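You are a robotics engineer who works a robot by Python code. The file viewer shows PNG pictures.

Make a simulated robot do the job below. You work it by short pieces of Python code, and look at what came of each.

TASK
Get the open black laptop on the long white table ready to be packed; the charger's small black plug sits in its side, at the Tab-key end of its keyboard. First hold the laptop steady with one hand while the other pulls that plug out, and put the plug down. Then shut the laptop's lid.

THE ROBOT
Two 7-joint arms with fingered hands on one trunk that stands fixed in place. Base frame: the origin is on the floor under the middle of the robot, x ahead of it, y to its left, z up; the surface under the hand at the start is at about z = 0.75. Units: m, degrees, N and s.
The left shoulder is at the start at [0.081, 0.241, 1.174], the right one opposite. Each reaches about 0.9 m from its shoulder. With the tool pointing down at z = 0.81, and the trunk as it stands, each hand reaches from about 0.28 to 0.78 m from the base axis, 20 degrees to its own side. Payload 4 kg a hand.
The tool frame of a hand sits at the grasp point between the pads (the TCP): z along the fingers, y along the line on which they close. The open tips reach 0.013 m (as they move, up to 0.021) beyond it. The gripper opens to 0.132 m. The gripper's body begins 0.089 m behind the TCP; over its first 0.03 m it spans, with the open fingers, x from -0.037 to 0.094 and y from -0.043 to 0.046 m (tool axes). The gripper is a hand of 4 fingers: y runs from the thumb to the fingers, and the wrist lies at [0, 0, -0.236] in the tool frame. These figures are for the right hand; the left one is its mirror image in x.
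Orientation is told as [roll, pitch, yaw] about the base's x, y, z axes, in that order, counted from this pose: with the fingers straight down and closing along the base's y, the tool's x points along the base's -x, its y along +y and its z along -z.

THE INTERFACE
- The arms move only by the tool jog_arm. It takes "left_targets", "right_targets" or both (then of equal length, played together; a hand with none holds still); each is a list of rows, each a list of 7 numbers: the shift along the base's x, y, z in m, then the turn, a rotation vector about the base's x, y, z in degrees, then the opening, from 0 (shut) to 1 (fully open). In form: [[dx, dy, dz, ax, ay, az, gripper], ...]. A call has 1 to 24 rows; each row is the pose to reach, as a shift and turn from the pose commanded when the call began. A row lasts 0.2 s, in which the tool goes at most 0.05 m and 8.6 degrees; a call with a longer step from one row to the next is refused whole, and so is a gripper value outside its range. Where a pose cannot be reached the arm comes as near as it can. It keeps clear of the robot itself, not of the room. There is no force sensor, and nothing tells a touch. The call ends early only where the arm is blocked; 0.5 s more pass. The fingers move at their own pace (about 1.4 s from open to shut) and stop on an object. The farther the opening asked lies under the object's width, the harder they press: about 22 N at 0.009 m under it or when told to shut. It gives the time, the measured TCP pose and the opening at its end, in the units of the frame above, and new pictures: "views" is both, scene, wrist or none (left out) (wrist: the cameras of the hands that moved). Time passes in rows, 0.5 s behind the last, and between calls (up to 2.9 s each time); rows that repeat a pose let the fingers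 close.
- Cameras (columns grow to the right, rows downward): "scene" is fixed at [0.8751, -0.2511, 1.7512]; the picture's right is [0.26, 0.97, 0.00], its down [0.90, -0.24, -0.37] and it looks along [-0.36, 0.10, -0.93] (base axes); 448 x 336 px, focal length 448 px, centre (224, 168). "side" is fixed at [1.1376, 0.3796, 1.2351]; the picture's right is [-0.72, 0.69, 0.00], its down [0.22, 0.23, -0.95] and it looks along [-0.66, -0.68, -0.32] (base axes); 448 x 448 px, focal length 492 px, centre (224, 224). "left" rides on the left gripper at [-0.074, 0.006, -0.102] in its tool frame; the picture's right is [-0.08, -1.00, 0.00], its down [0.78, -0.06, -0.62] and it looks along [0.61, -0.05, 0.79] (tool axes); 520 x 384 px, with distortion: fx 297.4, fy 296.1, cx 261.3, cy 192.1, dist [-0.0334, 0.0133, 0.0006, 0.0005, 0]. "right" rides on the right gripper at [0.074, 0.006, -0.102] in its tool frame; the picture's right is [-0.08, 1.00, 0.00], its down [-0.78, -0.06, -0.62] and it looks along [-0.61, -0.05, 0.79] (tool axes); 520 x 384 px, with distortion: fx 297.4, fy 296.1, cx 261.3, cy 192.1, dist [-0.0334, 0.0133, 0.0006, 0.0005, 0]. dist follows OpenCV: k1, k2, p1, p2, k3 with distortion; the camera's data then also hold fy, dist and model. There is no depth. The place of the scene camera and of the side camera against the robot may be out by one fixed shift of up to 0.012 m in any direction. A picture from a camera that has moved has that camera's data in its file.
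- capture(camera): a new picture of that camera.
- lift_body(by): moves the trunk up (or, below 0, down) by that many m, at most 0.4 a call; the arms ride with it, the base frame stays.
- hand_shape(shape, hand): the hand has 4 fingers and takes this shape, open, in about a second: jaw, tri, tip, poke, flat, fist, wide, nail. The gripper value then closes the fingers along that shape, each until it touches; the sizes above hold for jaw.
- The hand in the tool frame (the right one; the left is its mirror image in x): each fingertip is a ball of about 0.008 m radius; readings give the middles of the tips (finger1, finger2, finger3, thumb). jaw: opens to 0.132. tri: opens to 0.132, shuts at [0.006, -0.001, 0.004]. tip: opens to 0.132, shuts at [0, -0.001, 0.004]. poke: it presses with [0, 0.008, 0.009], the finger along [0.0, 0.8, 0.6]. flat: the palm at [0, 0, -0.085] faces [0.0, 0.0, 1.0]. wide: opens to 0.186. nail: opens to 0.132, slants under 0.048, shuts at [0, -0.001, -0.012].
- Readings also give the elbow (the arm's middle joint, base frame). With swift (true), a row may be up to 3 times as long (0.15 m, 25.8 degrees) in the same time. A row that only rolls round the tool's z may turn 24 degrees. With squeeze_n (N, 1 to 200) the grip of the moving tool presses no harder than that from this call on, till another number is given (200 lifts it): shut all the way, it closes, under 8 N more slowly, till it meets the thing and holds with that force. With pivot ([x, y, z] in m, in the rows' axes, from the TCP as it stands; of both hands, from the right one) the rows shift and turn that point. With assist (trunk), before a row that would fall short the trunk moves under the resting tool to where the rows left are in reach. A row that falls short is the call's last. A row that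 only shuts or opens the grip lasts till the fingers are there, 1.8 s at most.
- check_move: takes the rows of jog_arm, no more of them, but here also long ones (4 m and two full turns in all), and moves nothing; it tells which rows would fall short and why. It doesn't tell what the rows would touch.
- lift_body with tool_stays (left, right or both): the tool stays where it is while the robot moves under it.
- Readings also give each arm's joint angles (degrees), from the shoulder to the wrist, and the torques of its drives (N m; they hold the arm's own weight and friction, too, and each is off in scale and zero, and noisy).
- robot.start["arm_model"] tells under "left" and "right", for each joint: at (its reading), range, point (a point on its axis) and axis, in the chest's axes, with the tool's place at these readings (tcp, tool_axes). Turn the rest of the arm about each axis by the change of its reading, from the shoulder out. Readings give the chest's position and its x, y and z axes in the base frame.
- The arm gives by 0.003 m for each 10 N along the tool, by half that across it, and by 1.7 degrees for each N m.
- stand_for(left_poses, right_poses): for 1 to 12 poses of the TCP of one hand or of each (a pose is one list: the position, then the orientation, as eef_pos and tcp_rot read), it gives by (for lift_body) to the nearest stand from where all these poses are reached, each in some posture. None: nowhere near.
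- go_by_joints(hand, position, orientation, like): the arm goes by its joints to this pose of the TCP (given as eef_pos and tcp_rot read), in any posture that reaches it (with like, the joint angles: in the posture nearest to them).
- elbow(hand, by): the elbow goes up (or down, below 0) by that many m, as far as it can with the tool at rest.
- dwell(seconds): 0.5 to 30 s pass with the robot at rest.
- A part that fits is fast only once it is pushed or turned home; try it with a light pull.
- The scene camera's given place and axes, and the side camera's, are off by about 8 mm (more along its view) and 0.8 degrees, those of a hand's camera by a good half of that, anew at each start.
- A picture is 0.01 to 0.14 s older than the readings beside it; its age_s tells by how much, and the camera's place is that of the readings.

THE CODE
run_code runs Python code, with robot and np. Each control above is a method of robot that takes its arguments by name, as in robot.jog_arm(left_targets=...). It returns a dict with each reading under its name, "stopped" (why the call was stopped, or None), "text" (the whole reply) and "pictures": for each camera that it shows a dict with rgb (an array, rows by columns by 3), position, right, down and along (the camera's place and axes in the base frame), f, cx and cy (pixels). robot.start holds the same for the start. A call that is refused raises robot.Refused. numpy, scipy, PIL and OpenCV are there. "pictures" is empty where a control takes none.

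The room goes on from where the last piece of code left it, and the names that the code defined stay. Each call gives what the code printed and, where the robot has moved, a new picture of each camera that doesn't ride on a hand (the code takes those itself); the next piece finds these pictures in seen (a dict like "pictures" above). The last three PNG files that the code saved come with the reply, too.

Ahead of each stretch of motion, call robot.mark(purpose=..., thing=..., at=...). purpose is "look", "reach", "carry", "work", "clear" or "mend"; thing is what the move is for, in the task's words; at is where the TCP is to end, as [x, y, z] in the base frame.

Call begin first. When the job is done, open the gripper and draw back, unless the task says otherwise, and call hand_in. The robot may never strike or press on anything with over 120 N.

Request:
begin()

```text
The code runs in /workdir/runs/start0.
t: 0.0
left_eef_pos: [0.5368, 0.064, 1.1976]
left_tcp_rot: [-0.1, 0.0, 0.0]
left_gripper_width: 0.1319
left_shape: jaw
left_fingertips: [[-0.0227, 0.0736, 0.0058], [0.0009, 0.0736, 0.0047], [0.0227, 0.0738, 0.0049], [0.0009, -0.0757, 0.0044]]
left_joint angles: [164.1, -11.2, 16.1, 77.3, 3.8, -77.7, 108.4]
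left_joint torques: [17.09, 4.82, -0.41, -7.42, -0.15, 0.01, -0.19]
left_elbow: [0.2394, 0.1684, 1.4712]
right_eef_pos: [0.5216, -0.3783, 1.1607]
right_tcp_rot: [0.0, 0.0, 0.0]
right_gripper_width: 0.132
right_shape: jaw
right_fingertips: [[0.0229, 0.0747, 0.0048], [0.0001, 0.0742, 0.0049], [-0.0226, 0.073, 0.0048], [-0.0001, -0.0756, 0.0039]]
right_joint angles: [167.9, 14.8, -6.8, 89.4, -12.3, -70.0, -97.2]
right_joint torques: [16.19, -4.12, 2.02, -6.88, 0.03, -0.15, 0.01]
right_elbow: [0.2191, -0.3341, 1.4787]
trunk travel left (down, up): [-0.188, 0.163]
chest position: [0.0623, 0.0007, 1.1764]
chest axes: [[0.9928, 0.0, -0.12], [0.0, 1.0, 0.0], [0.12, 0.0, 0.9928]]
at 0 s; pictures: scene, side
```

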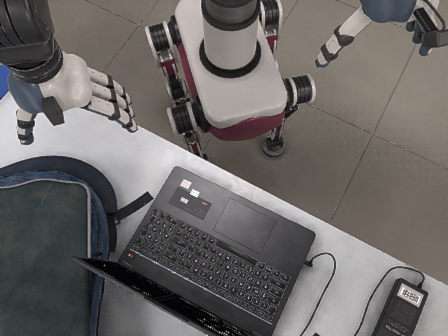

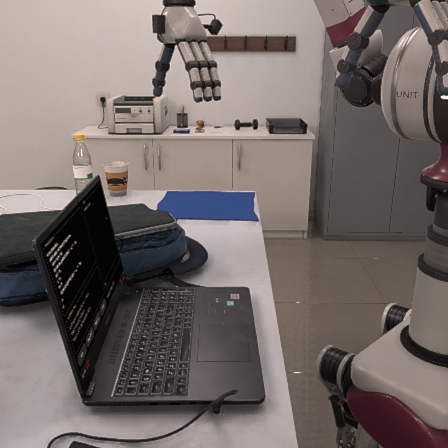

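```python
from PIL import Image
import json
print(robot.start.keys())
print(robot.start['arm_model'])
P={}
for c in ['scene','side','left','right']:
    r=robot.capture(camera=c)
    p=r['pictures'][c]; P[c]=p
    print(c,{k:v for k,v in p.items() if k!='rgb'})
def sv(p,name,s=3,box=None):
    im=Image.fromarray(np.asarray(p['rgb']).astype(np.uint8))
    if box: im=im.crop(box)
    im=im.resize((int(im.width*s),int(im.height*s)),Image.BICUBIC); im.save(name)
sv(P['scene'],'scene.png',3); sv(P['side'],'side.png',2.5)
a=np.hstack([P['left']['rgb'],P['right']['rgb']]); sv({'rgb':a},'hands.png',1.6)
```

```text
dict_keys(['stopped', 'text', 't', 'left_eef_pos', 'left_tcp_rot', 'left_gripper_width', 'left_shape', 'left_fingertips', 'left_joint angles', 'left_joint torques', 'left_elbow', 'right_eef_pos', 'right_tcp_rot', 'right_gripper_width', 'right_shape', 'right_fingertips', 'right_joint angles', 'right_joint torques', 'right_elbow', 'trunk travel left (down, up)', 'chest position', 'chest axes', 'pictures', 'arm_model'])
{'left': {'at': [164.14, -11.21, 16.12, 77.3, 3.81, -77.75, 108.4], 'range': [[-66.0, 170.0], [-23.0, 147.0], [-147.0, 147.0], [2.0, 144.0], [-164.0, 164.0], [-115.0, 115.0], [-172.0, 172.0]], 'point': [[0.02, 0.1702, 0.0], [0.02, 0.2412, 0.0], [0.0476, 0.2212, 0.0972], [0.1397, 0.1662, 0.3143], [0.2375, 0.1309, 0.3343], [0.4413, 0.0645, 0.3129], [0.4479, 0.0645, 0.2583]], 'axis': [[0.0, -1.0, 0.0], [-0.9619, 0.0, 0.2733], [-0.2681, 0.1945, -0.9436], [0.3181, 0.9424, 0.1039], [-0.9461, 0.3084, 0.0994], [-0.3133, -0.9489, -0.0379], [-0.12, -0.0001, 0.9928]], 'slides': [False, False, False, False, False, False, False], 'tcp': [0.4696, 0.0645, 0.0782], 'tool_axes': [[-0.9928, 0.0, -0.12], [0.0, 1.0, 0.0001], [0.12, 0.0001, -0.9928]]}, 'right': {'at': [167.92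, 14.78, -6.81, 89.39, -12.35, -70.02, -97.17], 'range': [[-66.0, 170.0], [-23.0, 147.0], [-147.0, 147.0], [2.0, 144.0], [-164.0, 164.0], [-115.0, 115.0], [-172.0, 172.0]], 'point': [[0.02, -0.1702, 0.0], [0.02, -0.2412, 0.0], [0.0408, -0.2675, 0.0973], [0.1188, -0.3322, 0.3173], [0.2227, -0.3519, 0.3231], [0.4309, -0.3772, 0.2741], [0.4375, -0.3772, 0.2195]], 'axis': [[0.0, -1.0, 0.0], [0.9779, 0.0, -0.2093], [0.2024, -0.2551, 0.9455], [0.169, 0.9601, 0.2228], [0.9667, -0.1174, -0.2273], [-0.124, -0.9922, -0.015], [0.12, 0.0, -0.9928]], 'slides': [False, False, False, False, False, False, False], 'tcp': [0.4593, -0.3772, 0.0395], 'tool_axes': [[-0.9928, 0.0001, -0.12], [0.0001, 1.0, 0.0], [0.12, 0.0, -0.9928]]}}
scene {'position': array([ 0.8751, -0.2511,  1.7512]), 'right': array([0.2561, 0.9667, 0.    ]), 'down': array([ 0.8968, -0.2376, -0.3732]), 'along': array([-0.3608,  0.0956, -0.9277]), 'f': 448.4, 'cx': 224.0, 'cy': 168.0, 'age_s': 0.06}
side {'position': array([1.1376, 0.3796, 1.2351]), 'right': array([-0.719,  0.695,  0.   ]), 'down': array([ 0.2249,  0.2326, -0.9462]), 'along': array([-0.6576, -0.6803, -0.3236]), 'f': 492.3, 'cx': 224.0, 'cy': 224.0, 'age_s': 0.071}
left {'position': array([0.611 , 0.0696, 1.2996]), 'right': array([ 7.870e-02, -9.969e-01, -9.000e-04]), 'down': array([-0.785 , -0.0626,  0.6164]), 'along': array([-0.6146, -0.0478, -0.7875]), 'f': 297.4, 'cx': 261.3, 'cy': 192.1, 'fy': 296.1, 'dist': array([-0.0334,  0.0133,  0.0006,  0.0005,  0.    ]), 'model': 'radial', 'age_s': 0.031}
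right {'position': array([ 0.4477, -0.3713,  1.263 ]), 'right': array([7.76e-02, 9.97e-01, 2.00e-04]), 'down': array([ 0.7855, -0.0614,  0.6158]), 'along': array([ 0.6139, -0.0476, -0.7879]), 'f': 297.4, 'cx': 261.3, 'cy': 192.1, 'fy': 296.1, 'dist': array([-0.0334,  0.0133,  0.0006,  0.0005,  0.    ]), 'model': 'radial', 'age_s': 0.038}
at 0 s; pictures: scene.png, side.png, hands.png
```

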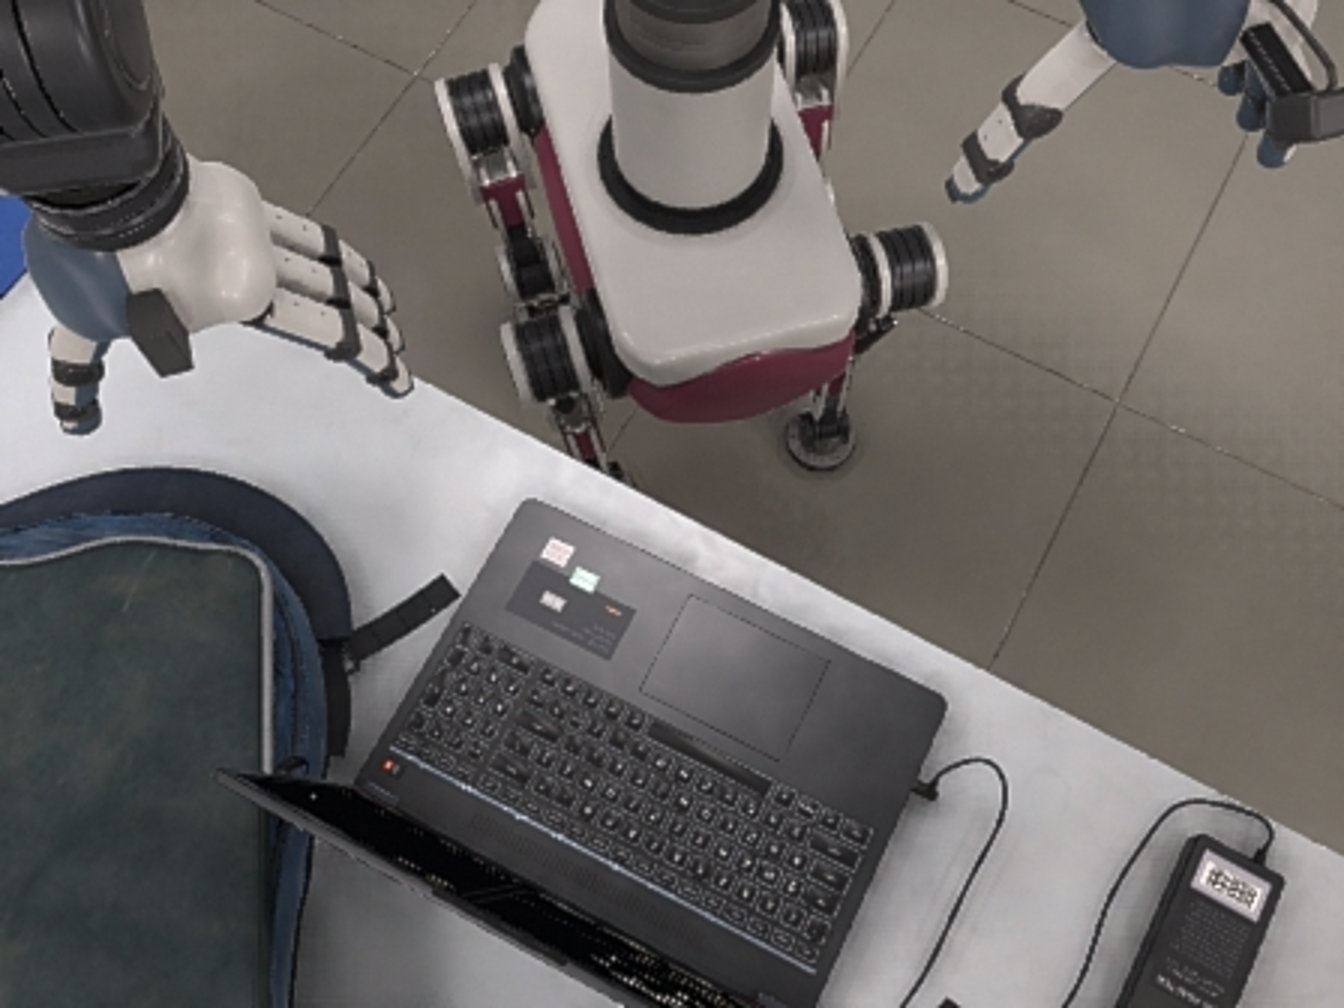

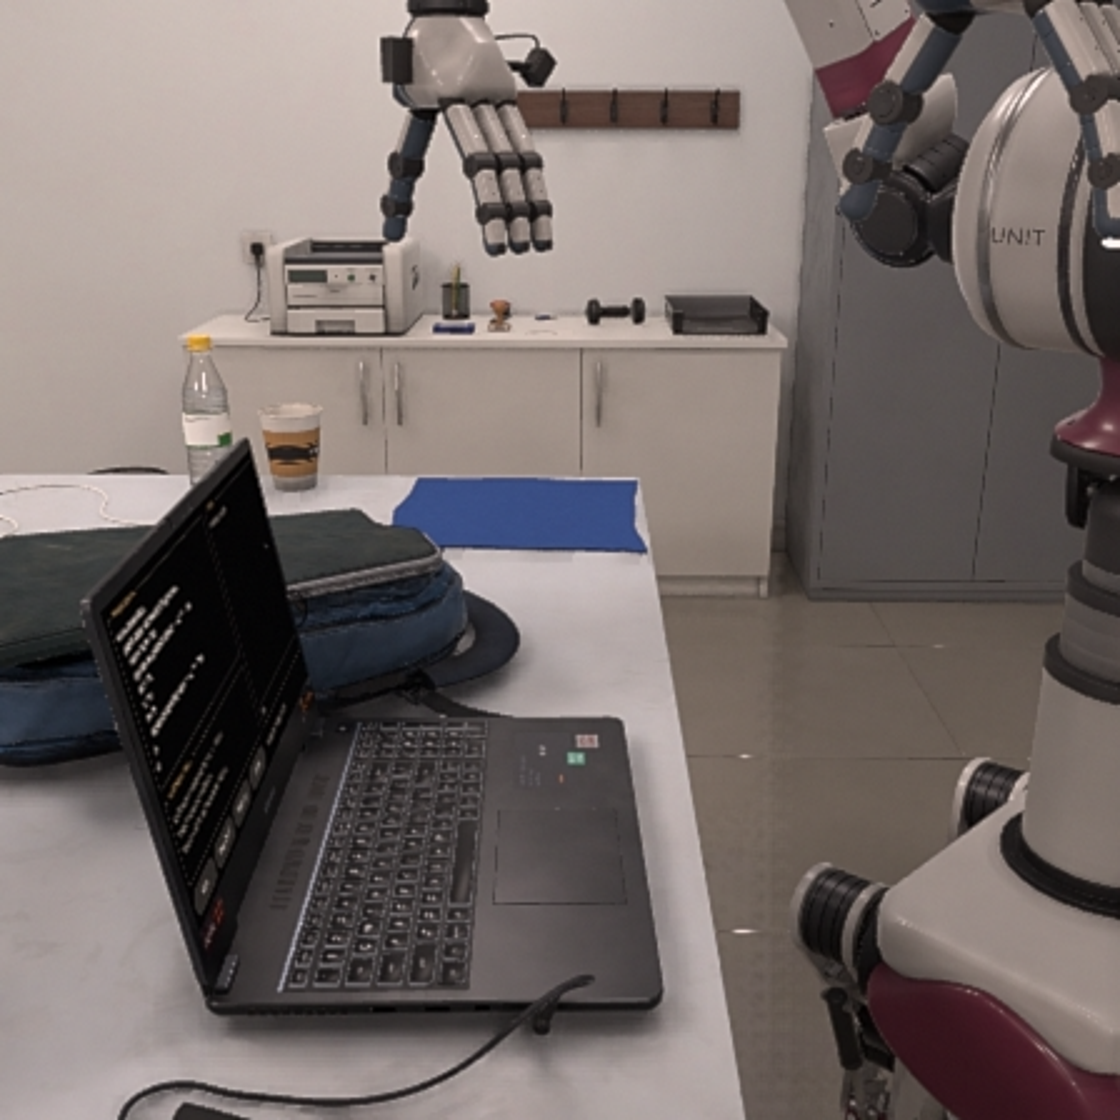

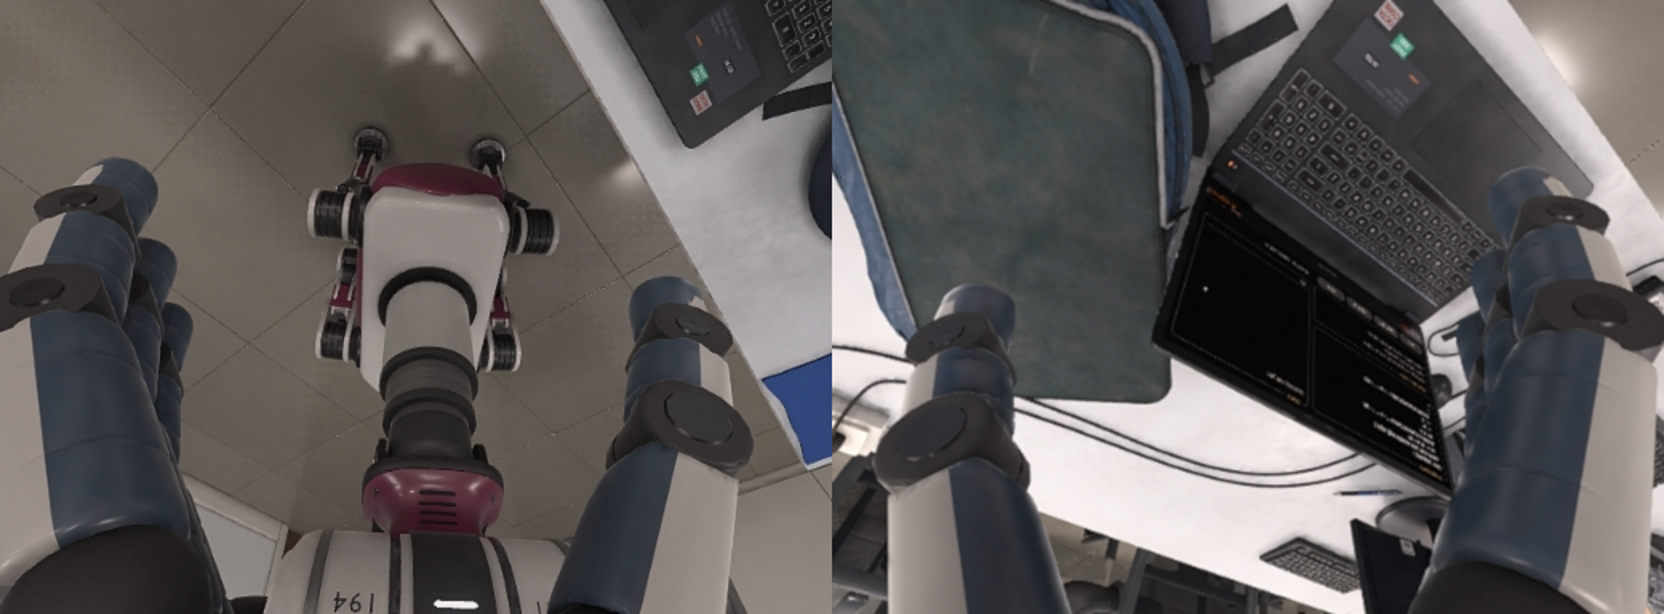

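```python
import cv2
def ray(p,u,v):
    if 'dist' in p:
        K=np.array([[p['f'],0,p['cx']],[0,p['fy'],p['cy']],[0,0,1]])
        x,y=cv2.undistortPoints(np.array([[[u,v]]],float),K,np.array(p['dist'],float))[0,0]
    else: x,y=(u-p['cx'])/p['f'],(v-p['cy'])/p['f']
    d=np.array(p['along'])+x*np.array(p['right'])+y*np.array(p['down'])
    return np.array(p['position']),d/np.linalg.norm(d)
def onz(p,u,v,z):
    o,d=ray(p,u,v); return o+d*(z-o[2])/d[2]
def tri(*obs):
    A=np.zeros((3,3));b=np.zeros(3);R=[]
    for p,u,v in obs:
        o,d=ray(p,u,v);M=np.eye(3)-np.outer(d,d);A+=M;b+=M@o;R.append((o,M))
    X=np.linalg.solve(A,b)
    return X,[round(float(np.linalg.norm(M@(X-o))),4) for o,M in R]
def proj(p,X):
    d=np.array(X,float)-p['position'];c=np.array([d@p['right'],d@p['down'],d@p['along']])
    if 'dist' in p:
        K=np.array([[p['f'],0,p['cx']],[0,p['fy'],p['cy']],[0,0,1]])
        return cv2.projectPoints(c[None],np.zeros(3),np.zeros(3),K,np.array(p['dist'],float))[0].ravel()
    return np.array([p['cx']+p['f']*c[0]/c[2],p['cy']+p['f']*c[1]/c[2]])
from PIL import ImageDraw
def zoom(p,name,box,s=8,gamma=0.7,grid=10,pts=[]):
    a=np.asarray(p['rgb']).astype(float)/255
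    im=Image.fromarray((a**gamma*255).astype(np.uint8)).crop(box)
    im=im.resize((int(im.width*s),int(im.height*s)),Image.BICUBIC)
    d=ImageDraw.Draw(im)
    if grid:
        for u in range((box[0]//grid+1)*grid,box[2],grid):
            x=(u-box[0]+.5)*s; d.line([x,0,x,8],fill=(255,255,0)); d.text((x+2,8),str(u),fill=(255,0,0))
            for v in range((box[1]//grid+1)*grid,box[3],grid):
                y=(v-box[1]+.5)*s; d.ellipse([x-1,y-1,x+1,y+1],fill=(0,255,255))
        for v in range((box[1]//grid+1)*grid,box[3],grid):
            y=(v-box[1]+.5)*s; d.line([0,y,8,y],fill=(255,255,0)); d.text((10,y-5),str(v),fill=(255,0,0))
    for X in pts:
        u,v=proj(p,X);x=(u-box[0]+.5)*s;y=(v-box[1]+.5)*s
        d.line([x-5,y,x+5,y],fill=(255,0,255));d.line([x,y-5,x,y+5],fill=(255,0,255))
    im.save(name)
zoom(P['scene'],'a.png',(270,215,360,305),11)
zoom(P['side'],'b.png',(170,365,280,440),11)
zoom(P['right'],'c.png',(180,0,520,340),3.5,grid=20)
```

```text
at 0 s; pictures: a.png, b.png, c.png
```

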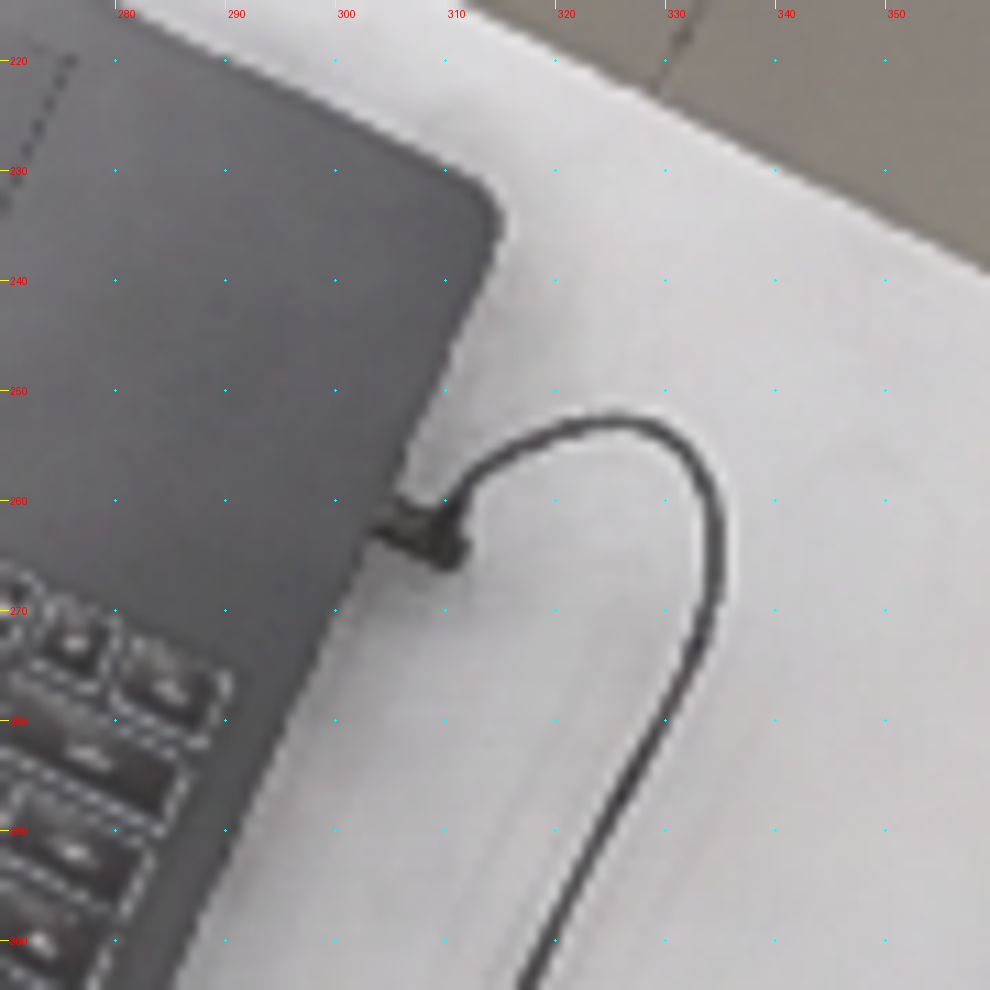

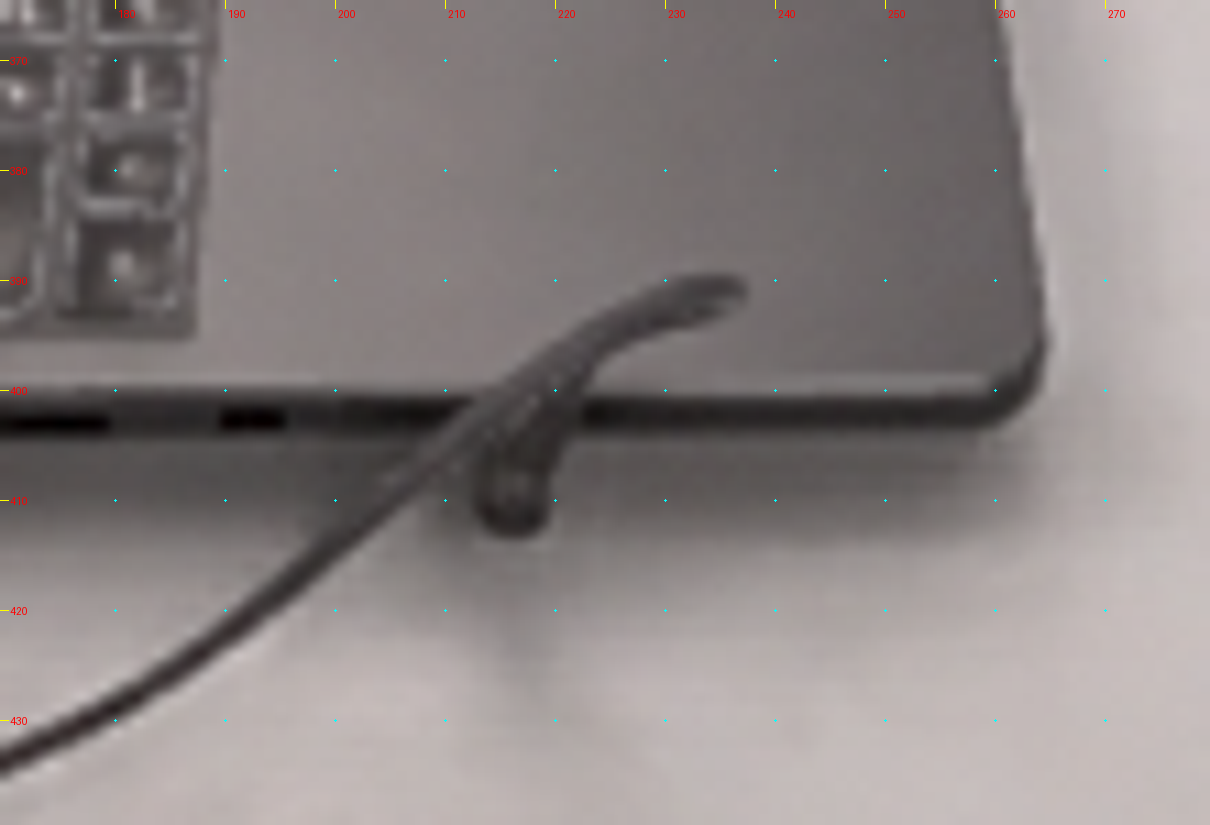

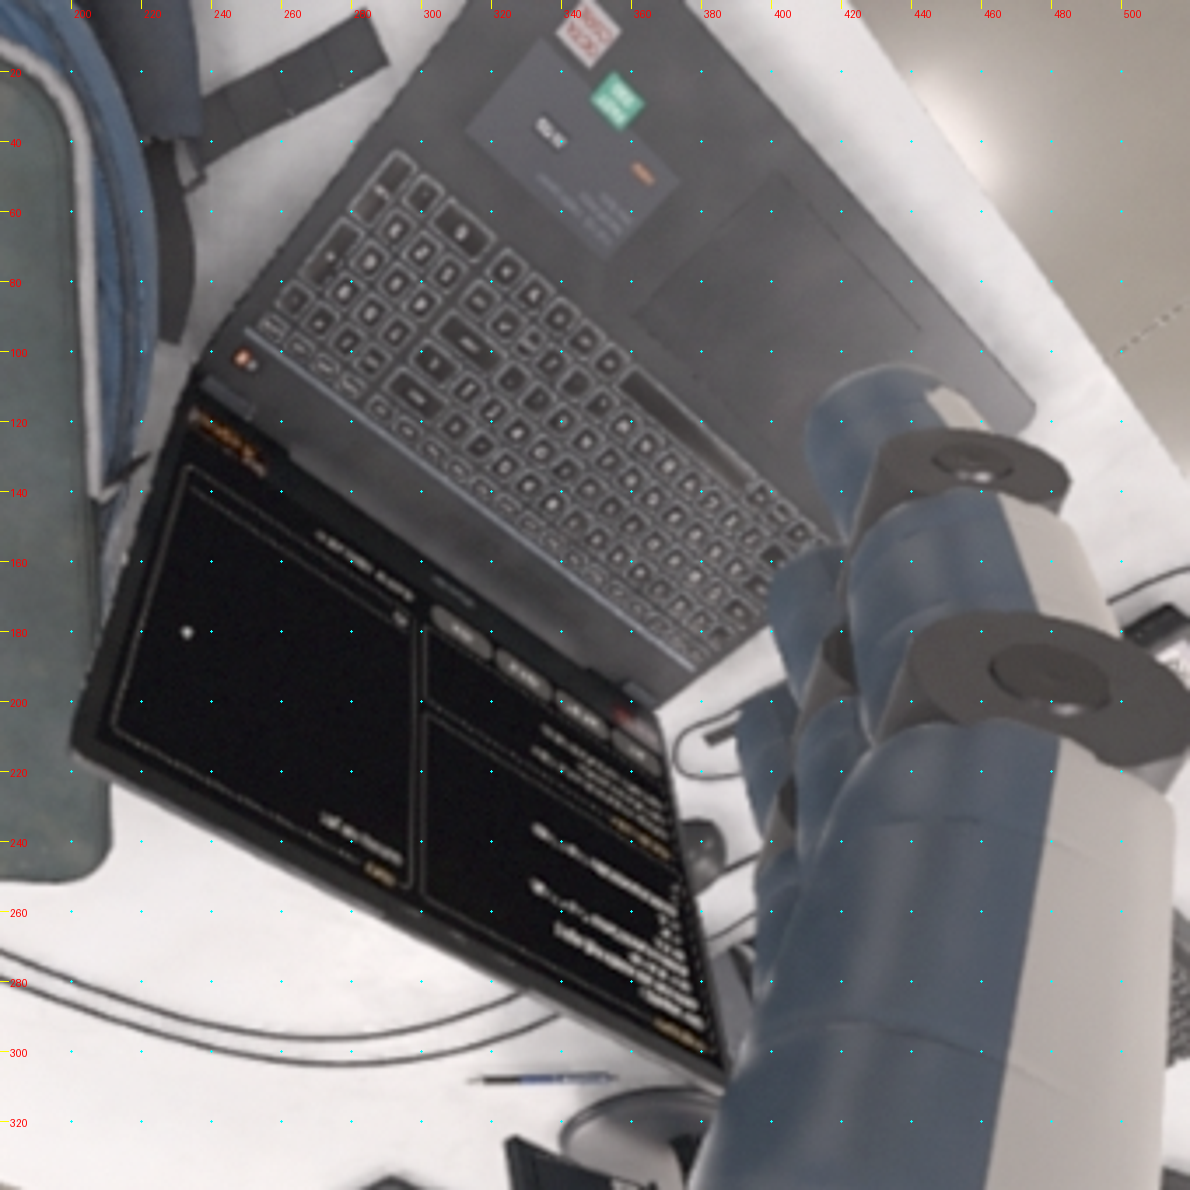

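```python
zoom(P['scene'],'a.png',(60,150,330,336),5,grid=20)
zoom(P['side'],'b.png',(20,160,290,420),4.5,grid=20)
zoom(P['left'],'c.png',(360,0,520,120),7,grid=10)
```

```text
at 0 s; pictures: a.png, b.png, c.png
```

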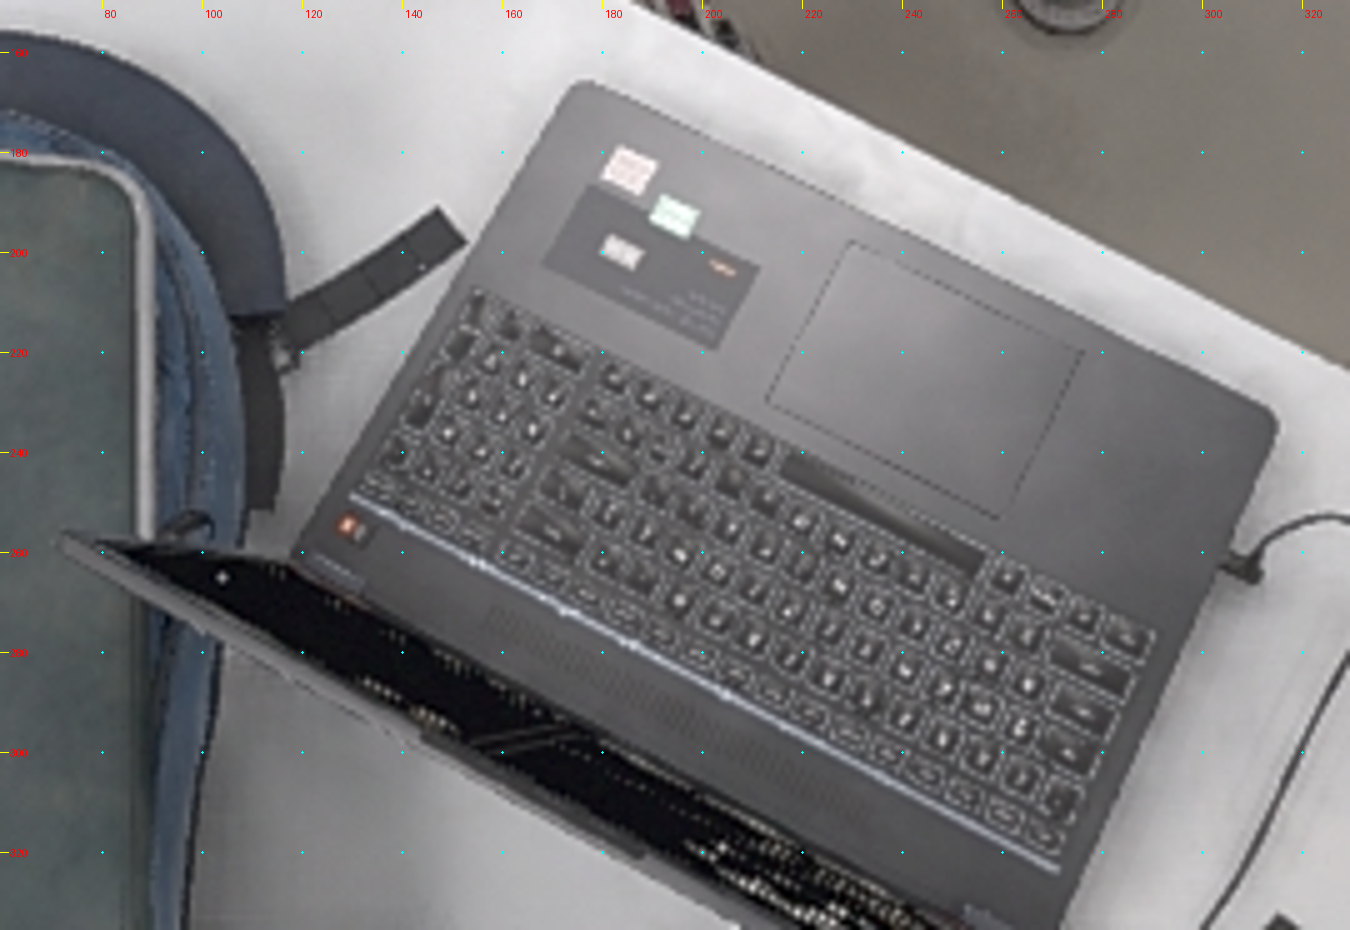

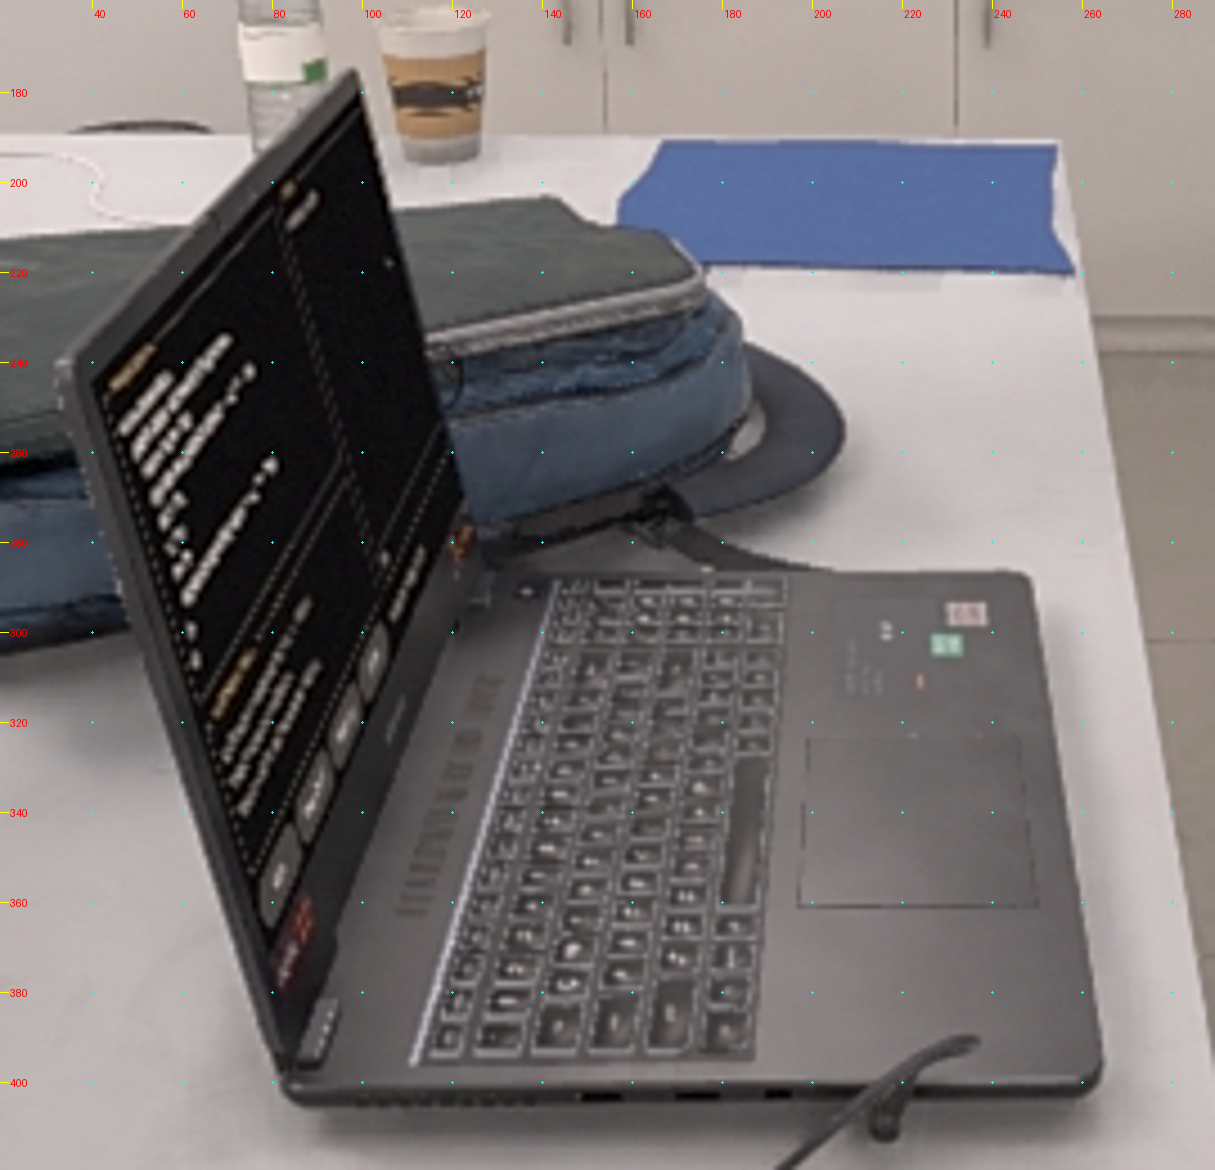

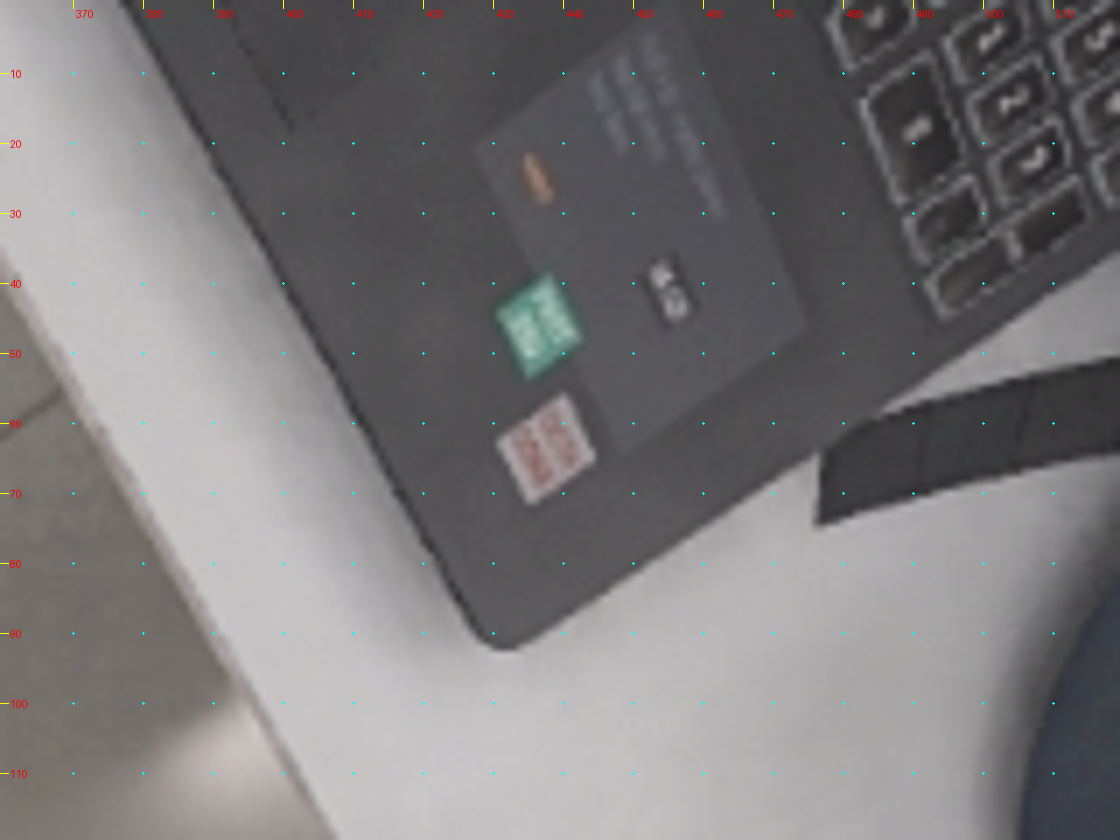

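```python
from scipy.spatial.transform import Rotation as Rot
from scipy.optimize import least_squares
OBS={
'scene':dict(red=(185.3,183.5),green=(194.3,192.7),orange=(203.7,202.9),white=(183.9,199.9),tFR=(229.7,197.5),tFL=(276.3,219.7),tBL=(259.1,253.1),tBR=(212.7,229.7),bR=(129.5,248.5),bL=(271.5,323.5),star=(103.9,264.9),lidR=(71.9,256.9),s1=(147.1,190.9),s2=(152.9,197.7),kFR=(154.3,206.5),kFL=(290.9,275.5)),
'side':dict(red=(234.2,295.7),green=(229.7,302.8),orange=(223.9,310.8),white=(216.4,299.5),tFR=(245.9,322.8),tFL=(250.2,360.8),tBL=(196.6,360.8),tBR=(198.8,322.8),bR=(143.1,288.8),bL=(111.5,395.9),star=(105.9,217.7),lidR=(97.5,175.1),kFL=(186.8,395.1),kFR=(194.2,287.9)),
'right':dict(red=(347.5,8.6),green=(355.8,28.4),orange=(362.9,49.2),white=(336.6,37.2),tFR=(403.2,49.2),tFL=(442.6,93.5),tBR=(360.6,89.2),bR=(249.8,93.5),bL=(378.1,190.6),star=(232.9,180.1),lidR=(200.1,213.8),s1=(284.4,3.5),s2=(290.6,17.5),kFR=(292.9,42.1)),
'left':dict(red=(437.5,63.6),green=(436.6,46.2),orange=(436.2,25.1),white=(454.8,40.9),tFR=(401.2,18.2),kFR=(494.4,45.2),s1=(476.2,74.5),s2=(476.9,64.1))}
names=sorted({n for o in OBS.values() for n in o})
X0={}
for n in names:
    X0[n],e=tri(*[(P[c],*OBS[c][n]) for c in OBS if n in OBS[c]]); print(n,X0[n].round(4),e)
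def tips(r,h):
    Rm=toolR(r[h+'_tcp_rot']); return np.array(r[h+'_eef_pos'])+np.array(r[h+'_fingertips'])@Rm.T
R0=np.diag([-1.,1,-1])
def toolR(rpy): return Rot.from_euler('xyz',rpy,degrees=True).as_matrix()@R0
def rpy(Rm): return Rot.from_matrix(Rm@R0.T).as_euler('xyz',degrees=True)
TR=tips(robot.start,'right');TL=tips(robot.start,'left');print(TR,TL)
zoom(P['scene'],'a.png',(0,60,160,160),8,pts=TR)
zoom(P['side'],'b.png',(140,40,448,120),5,grid=20,pts=list(TR)+list(TL))
zoom(P['scene'],'c.png',(290,0,448,90),8,pts=TL)
```

```text
bL [ 0.8494 -0.1505  0.7733] [0.0079, 0.0044, 0.0066]
bR [ 0.6206 -0.4009  0.7756] [0.0057, 0.004, 0.0033]
green [ 0.5313 -0.2326  0.7715] [0.0043, 0.0054, 0.006, 0.0078]
kFL [ 0.7716 -0.076   0.7794] [0.0008, 0.0008]
kFR [ 0.5418 -0.3269  0.7742] [0.0037, 0.0051, 0.0056, 0.0087]
lidR [ 0.671  -0.4572  1.0143] [0.0053, 0.0043, 0.003]
orange [ 0.5611 -0.2182  0.7713] [0.0041, 0.0051, 0.0063, 0.0074]
red [ 0.5044 -0.2471  0.7715] [0.0039, 0.0058, 0.0063, 0.0083]
s1 [ 0.4907 -0.3384  0.7422] [0.0018, 0.007, 0.0087]
s2 [ 0.5098 -0.3292  0.7429] [0.003, 0.0072, 0.0098]
star [ 0.6796 -0.4254  0.9382] [0.0055, 0.0043, 0.0029]
tBL [ 0.7084 -0.1279  0.7805] [0.001, 0.001]
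tBR [ 0.6275 -0.2165  0.7751] [0.0058, 0.0038, 0.0047]
tFL [ 0.6437 -0.0741  0.7728] [0.0058, 0.0037, 0.0063]
tFR [ 0.5651 -0.1572  0.7733] [0.0033, 0.0045, 0.0058, 0.0062]
white [ 0.5416 -0.2598  0.7715] [0.0048, 0.006, 0.0061, 0.0083]
[[ 0.4987 -0.3036  1.1559]
 [ 0.5215 -0.3041  1.1558]
 [ 0.5442 -0.3053  1.1559]
 [ 0.5217 -0.4539  1.1568]] [[ 0.5595      0.13758976  1.19167155]
 [ 0.5359      0.13759168  1.19277155]
 [ 0.5141      0.13779134  1.1925712 ]
 [ 0.5359     -0.01170756  1.19333213]]
at 0 s; pictures: a.png, b.png, c.png
```

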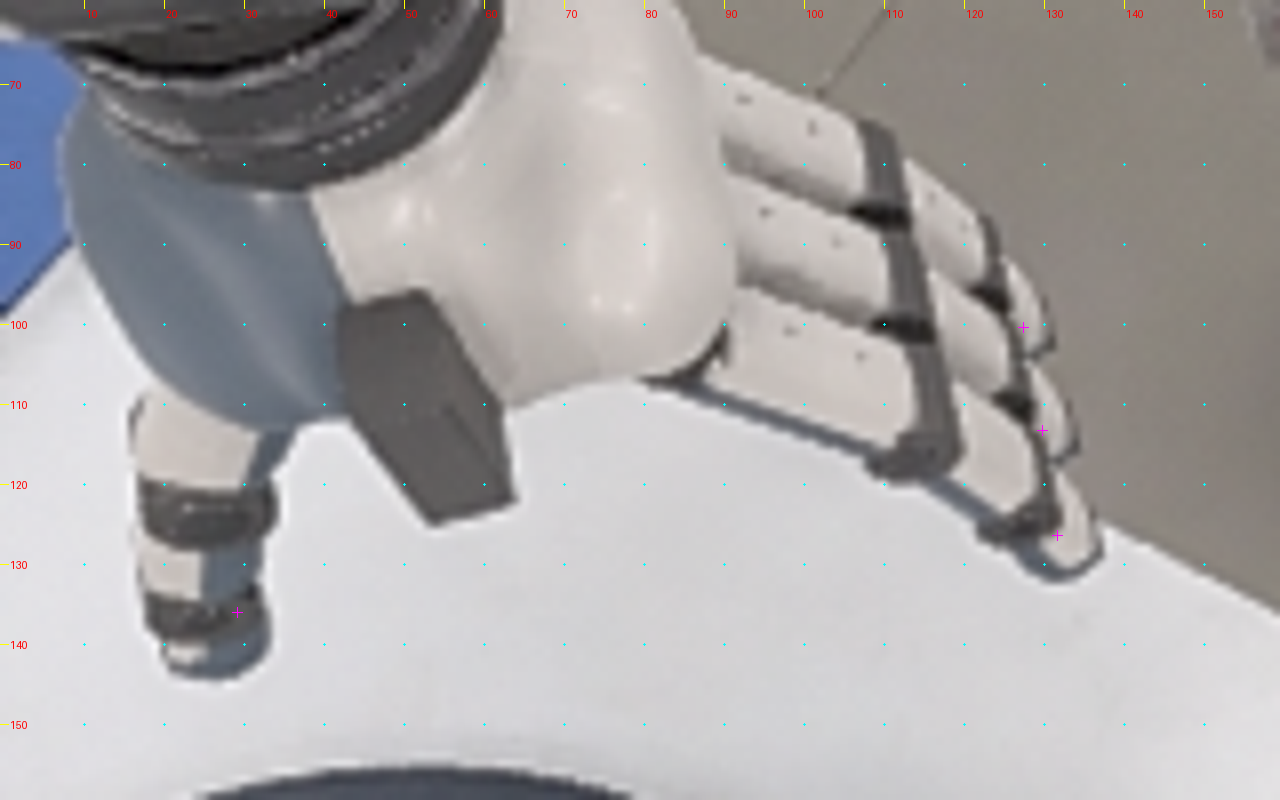

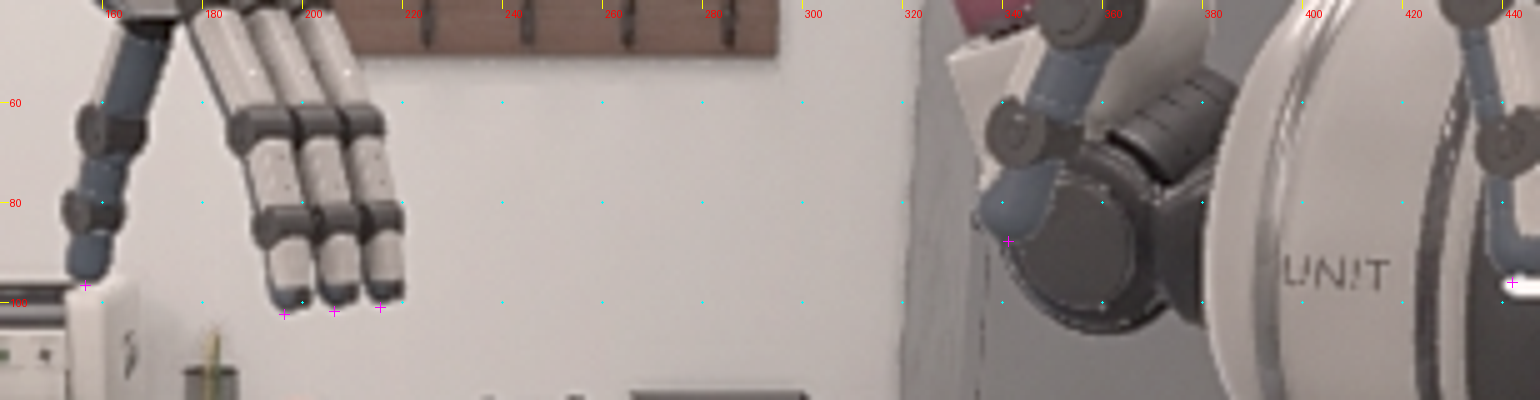

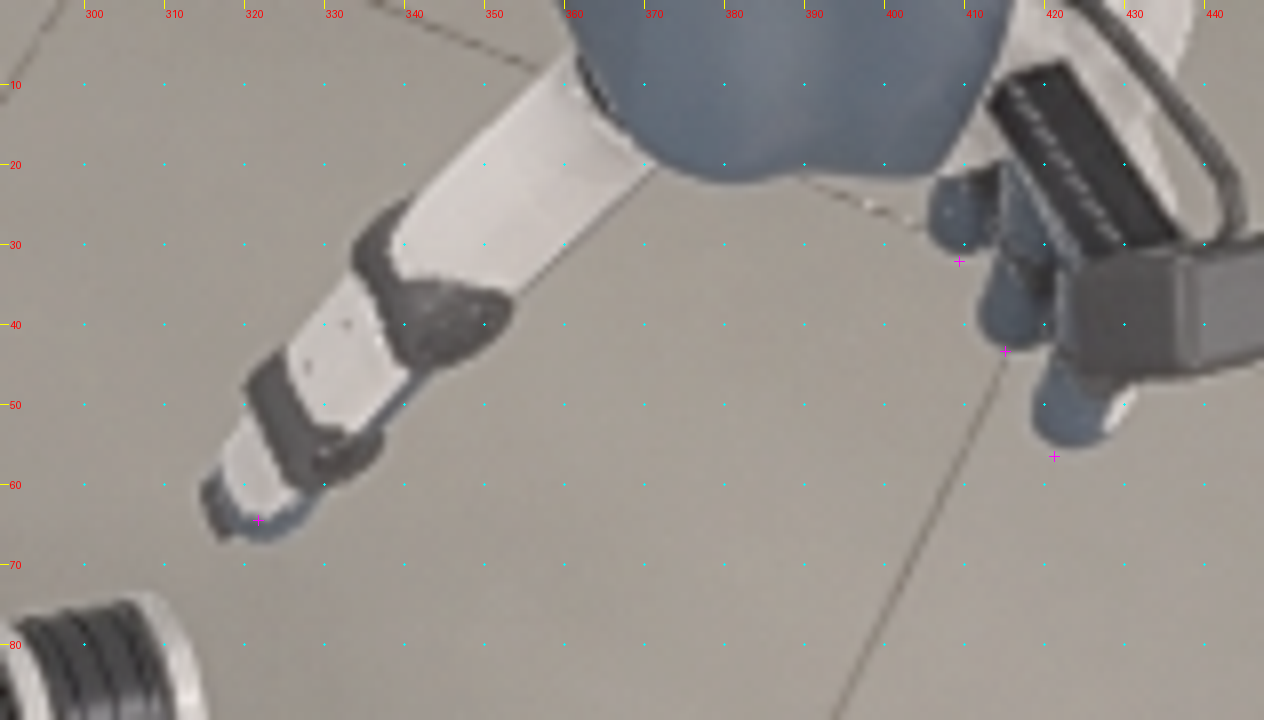

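```python
def corr(p,c6):
    q=dict(p); Rm=np.stack([p['right'],p['down'],p['along']],1).astype(float)
    U,_,Vt=np.linalg.svd(Rm);Rm=U@Vt
    q['position']=np.array(p['position'])+Rm@c6[:3]
    Rm=Rm@Rot.from_rotvec(c6[3:]).as_matrix()
    q['right'],q['down'],q['along']=Rm.T
    return q
KN=[('side',TR[3],(157,91.5)),('side',TR[2],(197.5,97.6)),('side',TR[1],(207,96.6)),('side',TR[0],(216.3,95.7)),('side',TL[3],(341.7,81.7)),
('scene',TR[3],(26,138.8)),('scene',TR[2],(131.6,126.5)),('scene',TL[3],(321.5,61.8)),('scene',TL[2],(410.2,26.2)),('scene',TL[1],(416.5,38.4)),('scene',TL[0],(423.2,50.5))]
cams=['scene','side','left','right']
deck=['red','green','orange','white','tFR','tFL','tBL','tBR','bR','bL']
def BA(views,KN,names,X0):
    def res(x):
        C={c:x[6*i:6*i+6] for i,c in enumerate(cams)}
        X={n:x[25+3*i:28+3*i] for i,n in enumerate(names)}
        r=[]
        for c,p,ob in views:
            q=corr(p,C[c])
            for n,uv in ob.items(): r+=list((proj(q,X[n])-uv)/0.6)
        for c,p,Xk,uv in KN: r+=list((proj(corr(p,C[c]),Xk)-uv)/1.2)
        for c in cams:
            s=(0.009,0.009) if c in('scene','side') else (0.003,0.006)
            r+=list(C[c][:3]/s[0])+list(C[c][3:]/s[1])
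        for n in deck: r.append((X[n][2]-x[24])/0.0007)
        return np.array(r)
    x0=np.concatenate([np.zeros(24),[0.773]]+[X0[n] for n in names])
    s=least_squares(res,x0,loss='soft_l1',x_scale=0.01)
    x=s.x
    return {c:x[6*i:6*i+6] for i,c in enumerate(cams)},{n:x[25+3*i:28+3*i] for i,n in enumerate(names)},x[24],s
views=[(c,P[c],OBS[c]) for c in cams]
KN2=[(c,P[c],a,b) for c,a,b in KN]
C,X,zd,s=BA(views,KN2,names,X0)
print(s.cost,zd,np.abs(s.fun).max())
for c in C: print(c,C[c][:3].round(4),np.degrees(C[c][3:]).round(2))
for n in names: print(n,X[n].round(4))
Q={c:corr(P[c],C[c]) for c in cams}
print('plug end',tri((Q['scene'],310.3,264.6),(Q['side'],216,410)))
print('plug root',tri((Q['scene'],304.5,261.5),(Q['side'],216,402.5)))
print('plug relief top',tri((Q['scene'],312,258.5),(Q['side'],221.5,398)))
print('cord front',tri((Q['scene'],325.5,252.8),(Q['side'],236,391)))
for n,uv in dict(FL=(316,232.5),FR=(175,163.8),BR=(117.5,261),BLish=(272,335)).items(): print(n,onz(Q['scene'],*uv,zd).round(4))
for n,uv in dict(FL=(265.5,400),FR=(248,286.5),BL=(82,400.5)).items(): print(n,onz(Q['side'],*uv,zd).round(4))
```

```text
19.39072463370619 0.7676911199771381 2.8527380997362193
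scene [-0.0025  0.0018  0.0097] [0.08 0.1  0.97]
side [-0.0001  0.0067 -0.0007] [-0.16 -0.09  0.05]
left [-0.0007 -0.0005 -0.0011] [ 0.15  0.77 -0.35]
right [ 0.0014 -0.0018 -0.0033] [0.02 0.06 0.42]
bL [ 0.8501 -0.1508  0.7677]
bR [ 0.6188 -0.4009  0.7676]
green [ 0.5327 -0.2326  0.7677]
kFL [ 0.7697 -0.08    0.7655]
kFR [ 0.5436 -0.3271  0.7704]
lidR [ 0.6696 -0.458   1.0083]
orange [ 0.5628 -0.2181  0.7676]
red [ 0.5057 -0.2471  0.7677]
s1 [ 0.4928 -0.3366  0.7507]
s2 [ 0.5118 -0.3277  0.7497]
star [ 0.6785 -0.426   0.9318]
tBL [ 0.7062 -0.1314  0.7676]
tBR [ 0.6271 -0.215   0.7678]
tFL [ 0.6448 -0.0725  0.7674]
tFR [ 0.5667 -0.1571  0.7683]
white [ 0.543  -0.2599  0.7676]
plug end (array([ 0.75845291, -0.03124414,  0.76196413]), [0.0005, 0.0005])
plug root (array([ 0.7489228 , -0.04137929,  0.76331255]), [0.0004, 0.0004])
plug relief top (array([ 0.75000485, -0.02781185,  0.77963291]), [0.0003, 0.0003])
cord front (array([ 0.74898841, -0.00198448,  0.80474168]), [0.0005, 0.0005])
FL [0.6966 0.0033 0.7677]
FR [ 0.451  -0.2585  0.7677]
BR [ 0.6386 -0.4311  0.7677]
BLish [ 0.8723 -0.1562  0.7677]
FL [0.6984 0.0075 0.7677]
FR [ 0.4551 -0.2566  0.7677]
BL [ 0.885  -0.1717  0.7677]
at 0 s; pictures: none, as the robot has not moved
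```

```python
ang=np.arctan2(*(X['bL']-X['bR'])[[1,0]]);print(np.degrees(ang))
U=np.array([np.cos(ang),np.sin(ang),0]);V=np.array([np.sin(ang),-np.cos(ang),0]);Z=np.array([0,0,1.])
O=np.array([0.6975,0.005,0])
def W(u,v,z): return O+u*U+v*V+z*Z
def LF(x): d=np.array(x)-O; return np.array([d@U,d@V,d[2]]).round(4)
for n in names: print(n,LF(X[n]))
for n,a,b in [('end',(310.3,264.6),(216,410)),('root',(304.5,261.5),(216,402.5)),('relief',(312,258.5),(221.5,398)),('front',(325.5,252.8),(236,391))]:
    print(n,LF(tri((Q['scene'],*a),(Q['side'],*b))[0]))
# lid top left corner
o,d=ray(Q['side'],33.3,240); t=(0-(o-O)@U)/(d@U); print('lid TL',LF(o+t*d))
o,d=ray(Q['side'],81.5,396); t=(0-(o-O)@U)/(d@U); print('lid BL',LF(o+t*d))
for uv in [(130,121),(448,285)]: print('edge',LF(onz(Q['scene'],*uv,0.75)))
def Rhand(lean=0,side=0,flip=False):
    # tool y=+V, x=+U, z down; lean: wrist toward the front (-V); side: wrist toward +U
    Rm=np.stack([U,V,-Z],1)
    if flip: Rm=np.stack([-U,-V,-Z],1)
    Rm=Rot.from_rotvec(-U*np.radians(lean)).as_matrix()@Rot.from_rotvec(-V*np.radians(side)).as_matrix()@Rm
    return Rm
print(np.linalg.det(Rhand()),LF(O-Rhand(20,0)[:,2]),LF(O-Rhand(0,20)[:,2]))
def pose(p,Rm): return [float(a) for a in list(p)+list(rpy(Rm))]
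for lean in (0,10,20,25):
    lp=[pose(W(0.011,0.069,0.765),Rhand(lean)),pose(W(0.06,0.069,0.765),Rhand(lean))]
    rp=[pose(W(-0.28,0.06,0.78),Rhand())]*2
    r=robot.stand_for(left_poses=lp,right_poses=rp);print(lean,r['text'])
for uu in (-0.18,-0.24,-0.28):
    rp=[pose(W(uu,0.25,1.04),Rhand()),pose(W(uu,0.25,0.99),Rhand()),pose(W(uu,0.05,0.96),Rhand()),pose(W(uu,-0.04,0.79),Rhand())]
    r=robot.stand_for(right_poses=rp);print(uu,r['text'])
```

```text
47.23214019050255
bL [-0.0108  0.2178  0.7677]
bR [-0.3514  0.2178  0.7676]
green [-0.2863  0.0403  0.7677]
kFL [-0.0134  0.1108  0.7655]
kFR [-0.3483  0.1125  0.7704]
lidR [-0.3588  0.2939  1.0083]
orange [-0.2553  0.0526  0.7676]
red [-0.3152  0.0304  0.7677]
s1 [-0.3898  0.0817  0.7507]
s2 [-0.3703  0.0896  0.7497]
star [-0.3293  0.2787  0.9318]
tBL [-0.0943  0.099   0.7676]
tBR [-0.2093  0.0977  0.7678]
tFL [-0.0927  0.0139  0.7674]
tFR [-0.2078  0.014   0.7683]
white [-0.2994  0.0665  0.7676]
end [0.0148 0.0694 0.762 ]
root [0.0009 0.0692 0.7633]
relief [0.0116 0.0608 0.7796]
front [0.0298 0.0425 0.8047]
lid TL [0.     0.2942 1.011 ]
lid BL [0.     0.2569 0.7772]
edge [-0.5228 -0.0576  0.75  ]
edge [ 0.2969 -0.027   0.75  ]
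1.0 [ 0.     -0.342   0.9397] [0.342  0.     0.9397]
0 by: None
10 by: None
20 by: -0.1
25 by: -0.1
-0.18 by: None
-0.24 by: -0.1
-0.28 by: -0.1
at 0 s; pictures: scene, side
```

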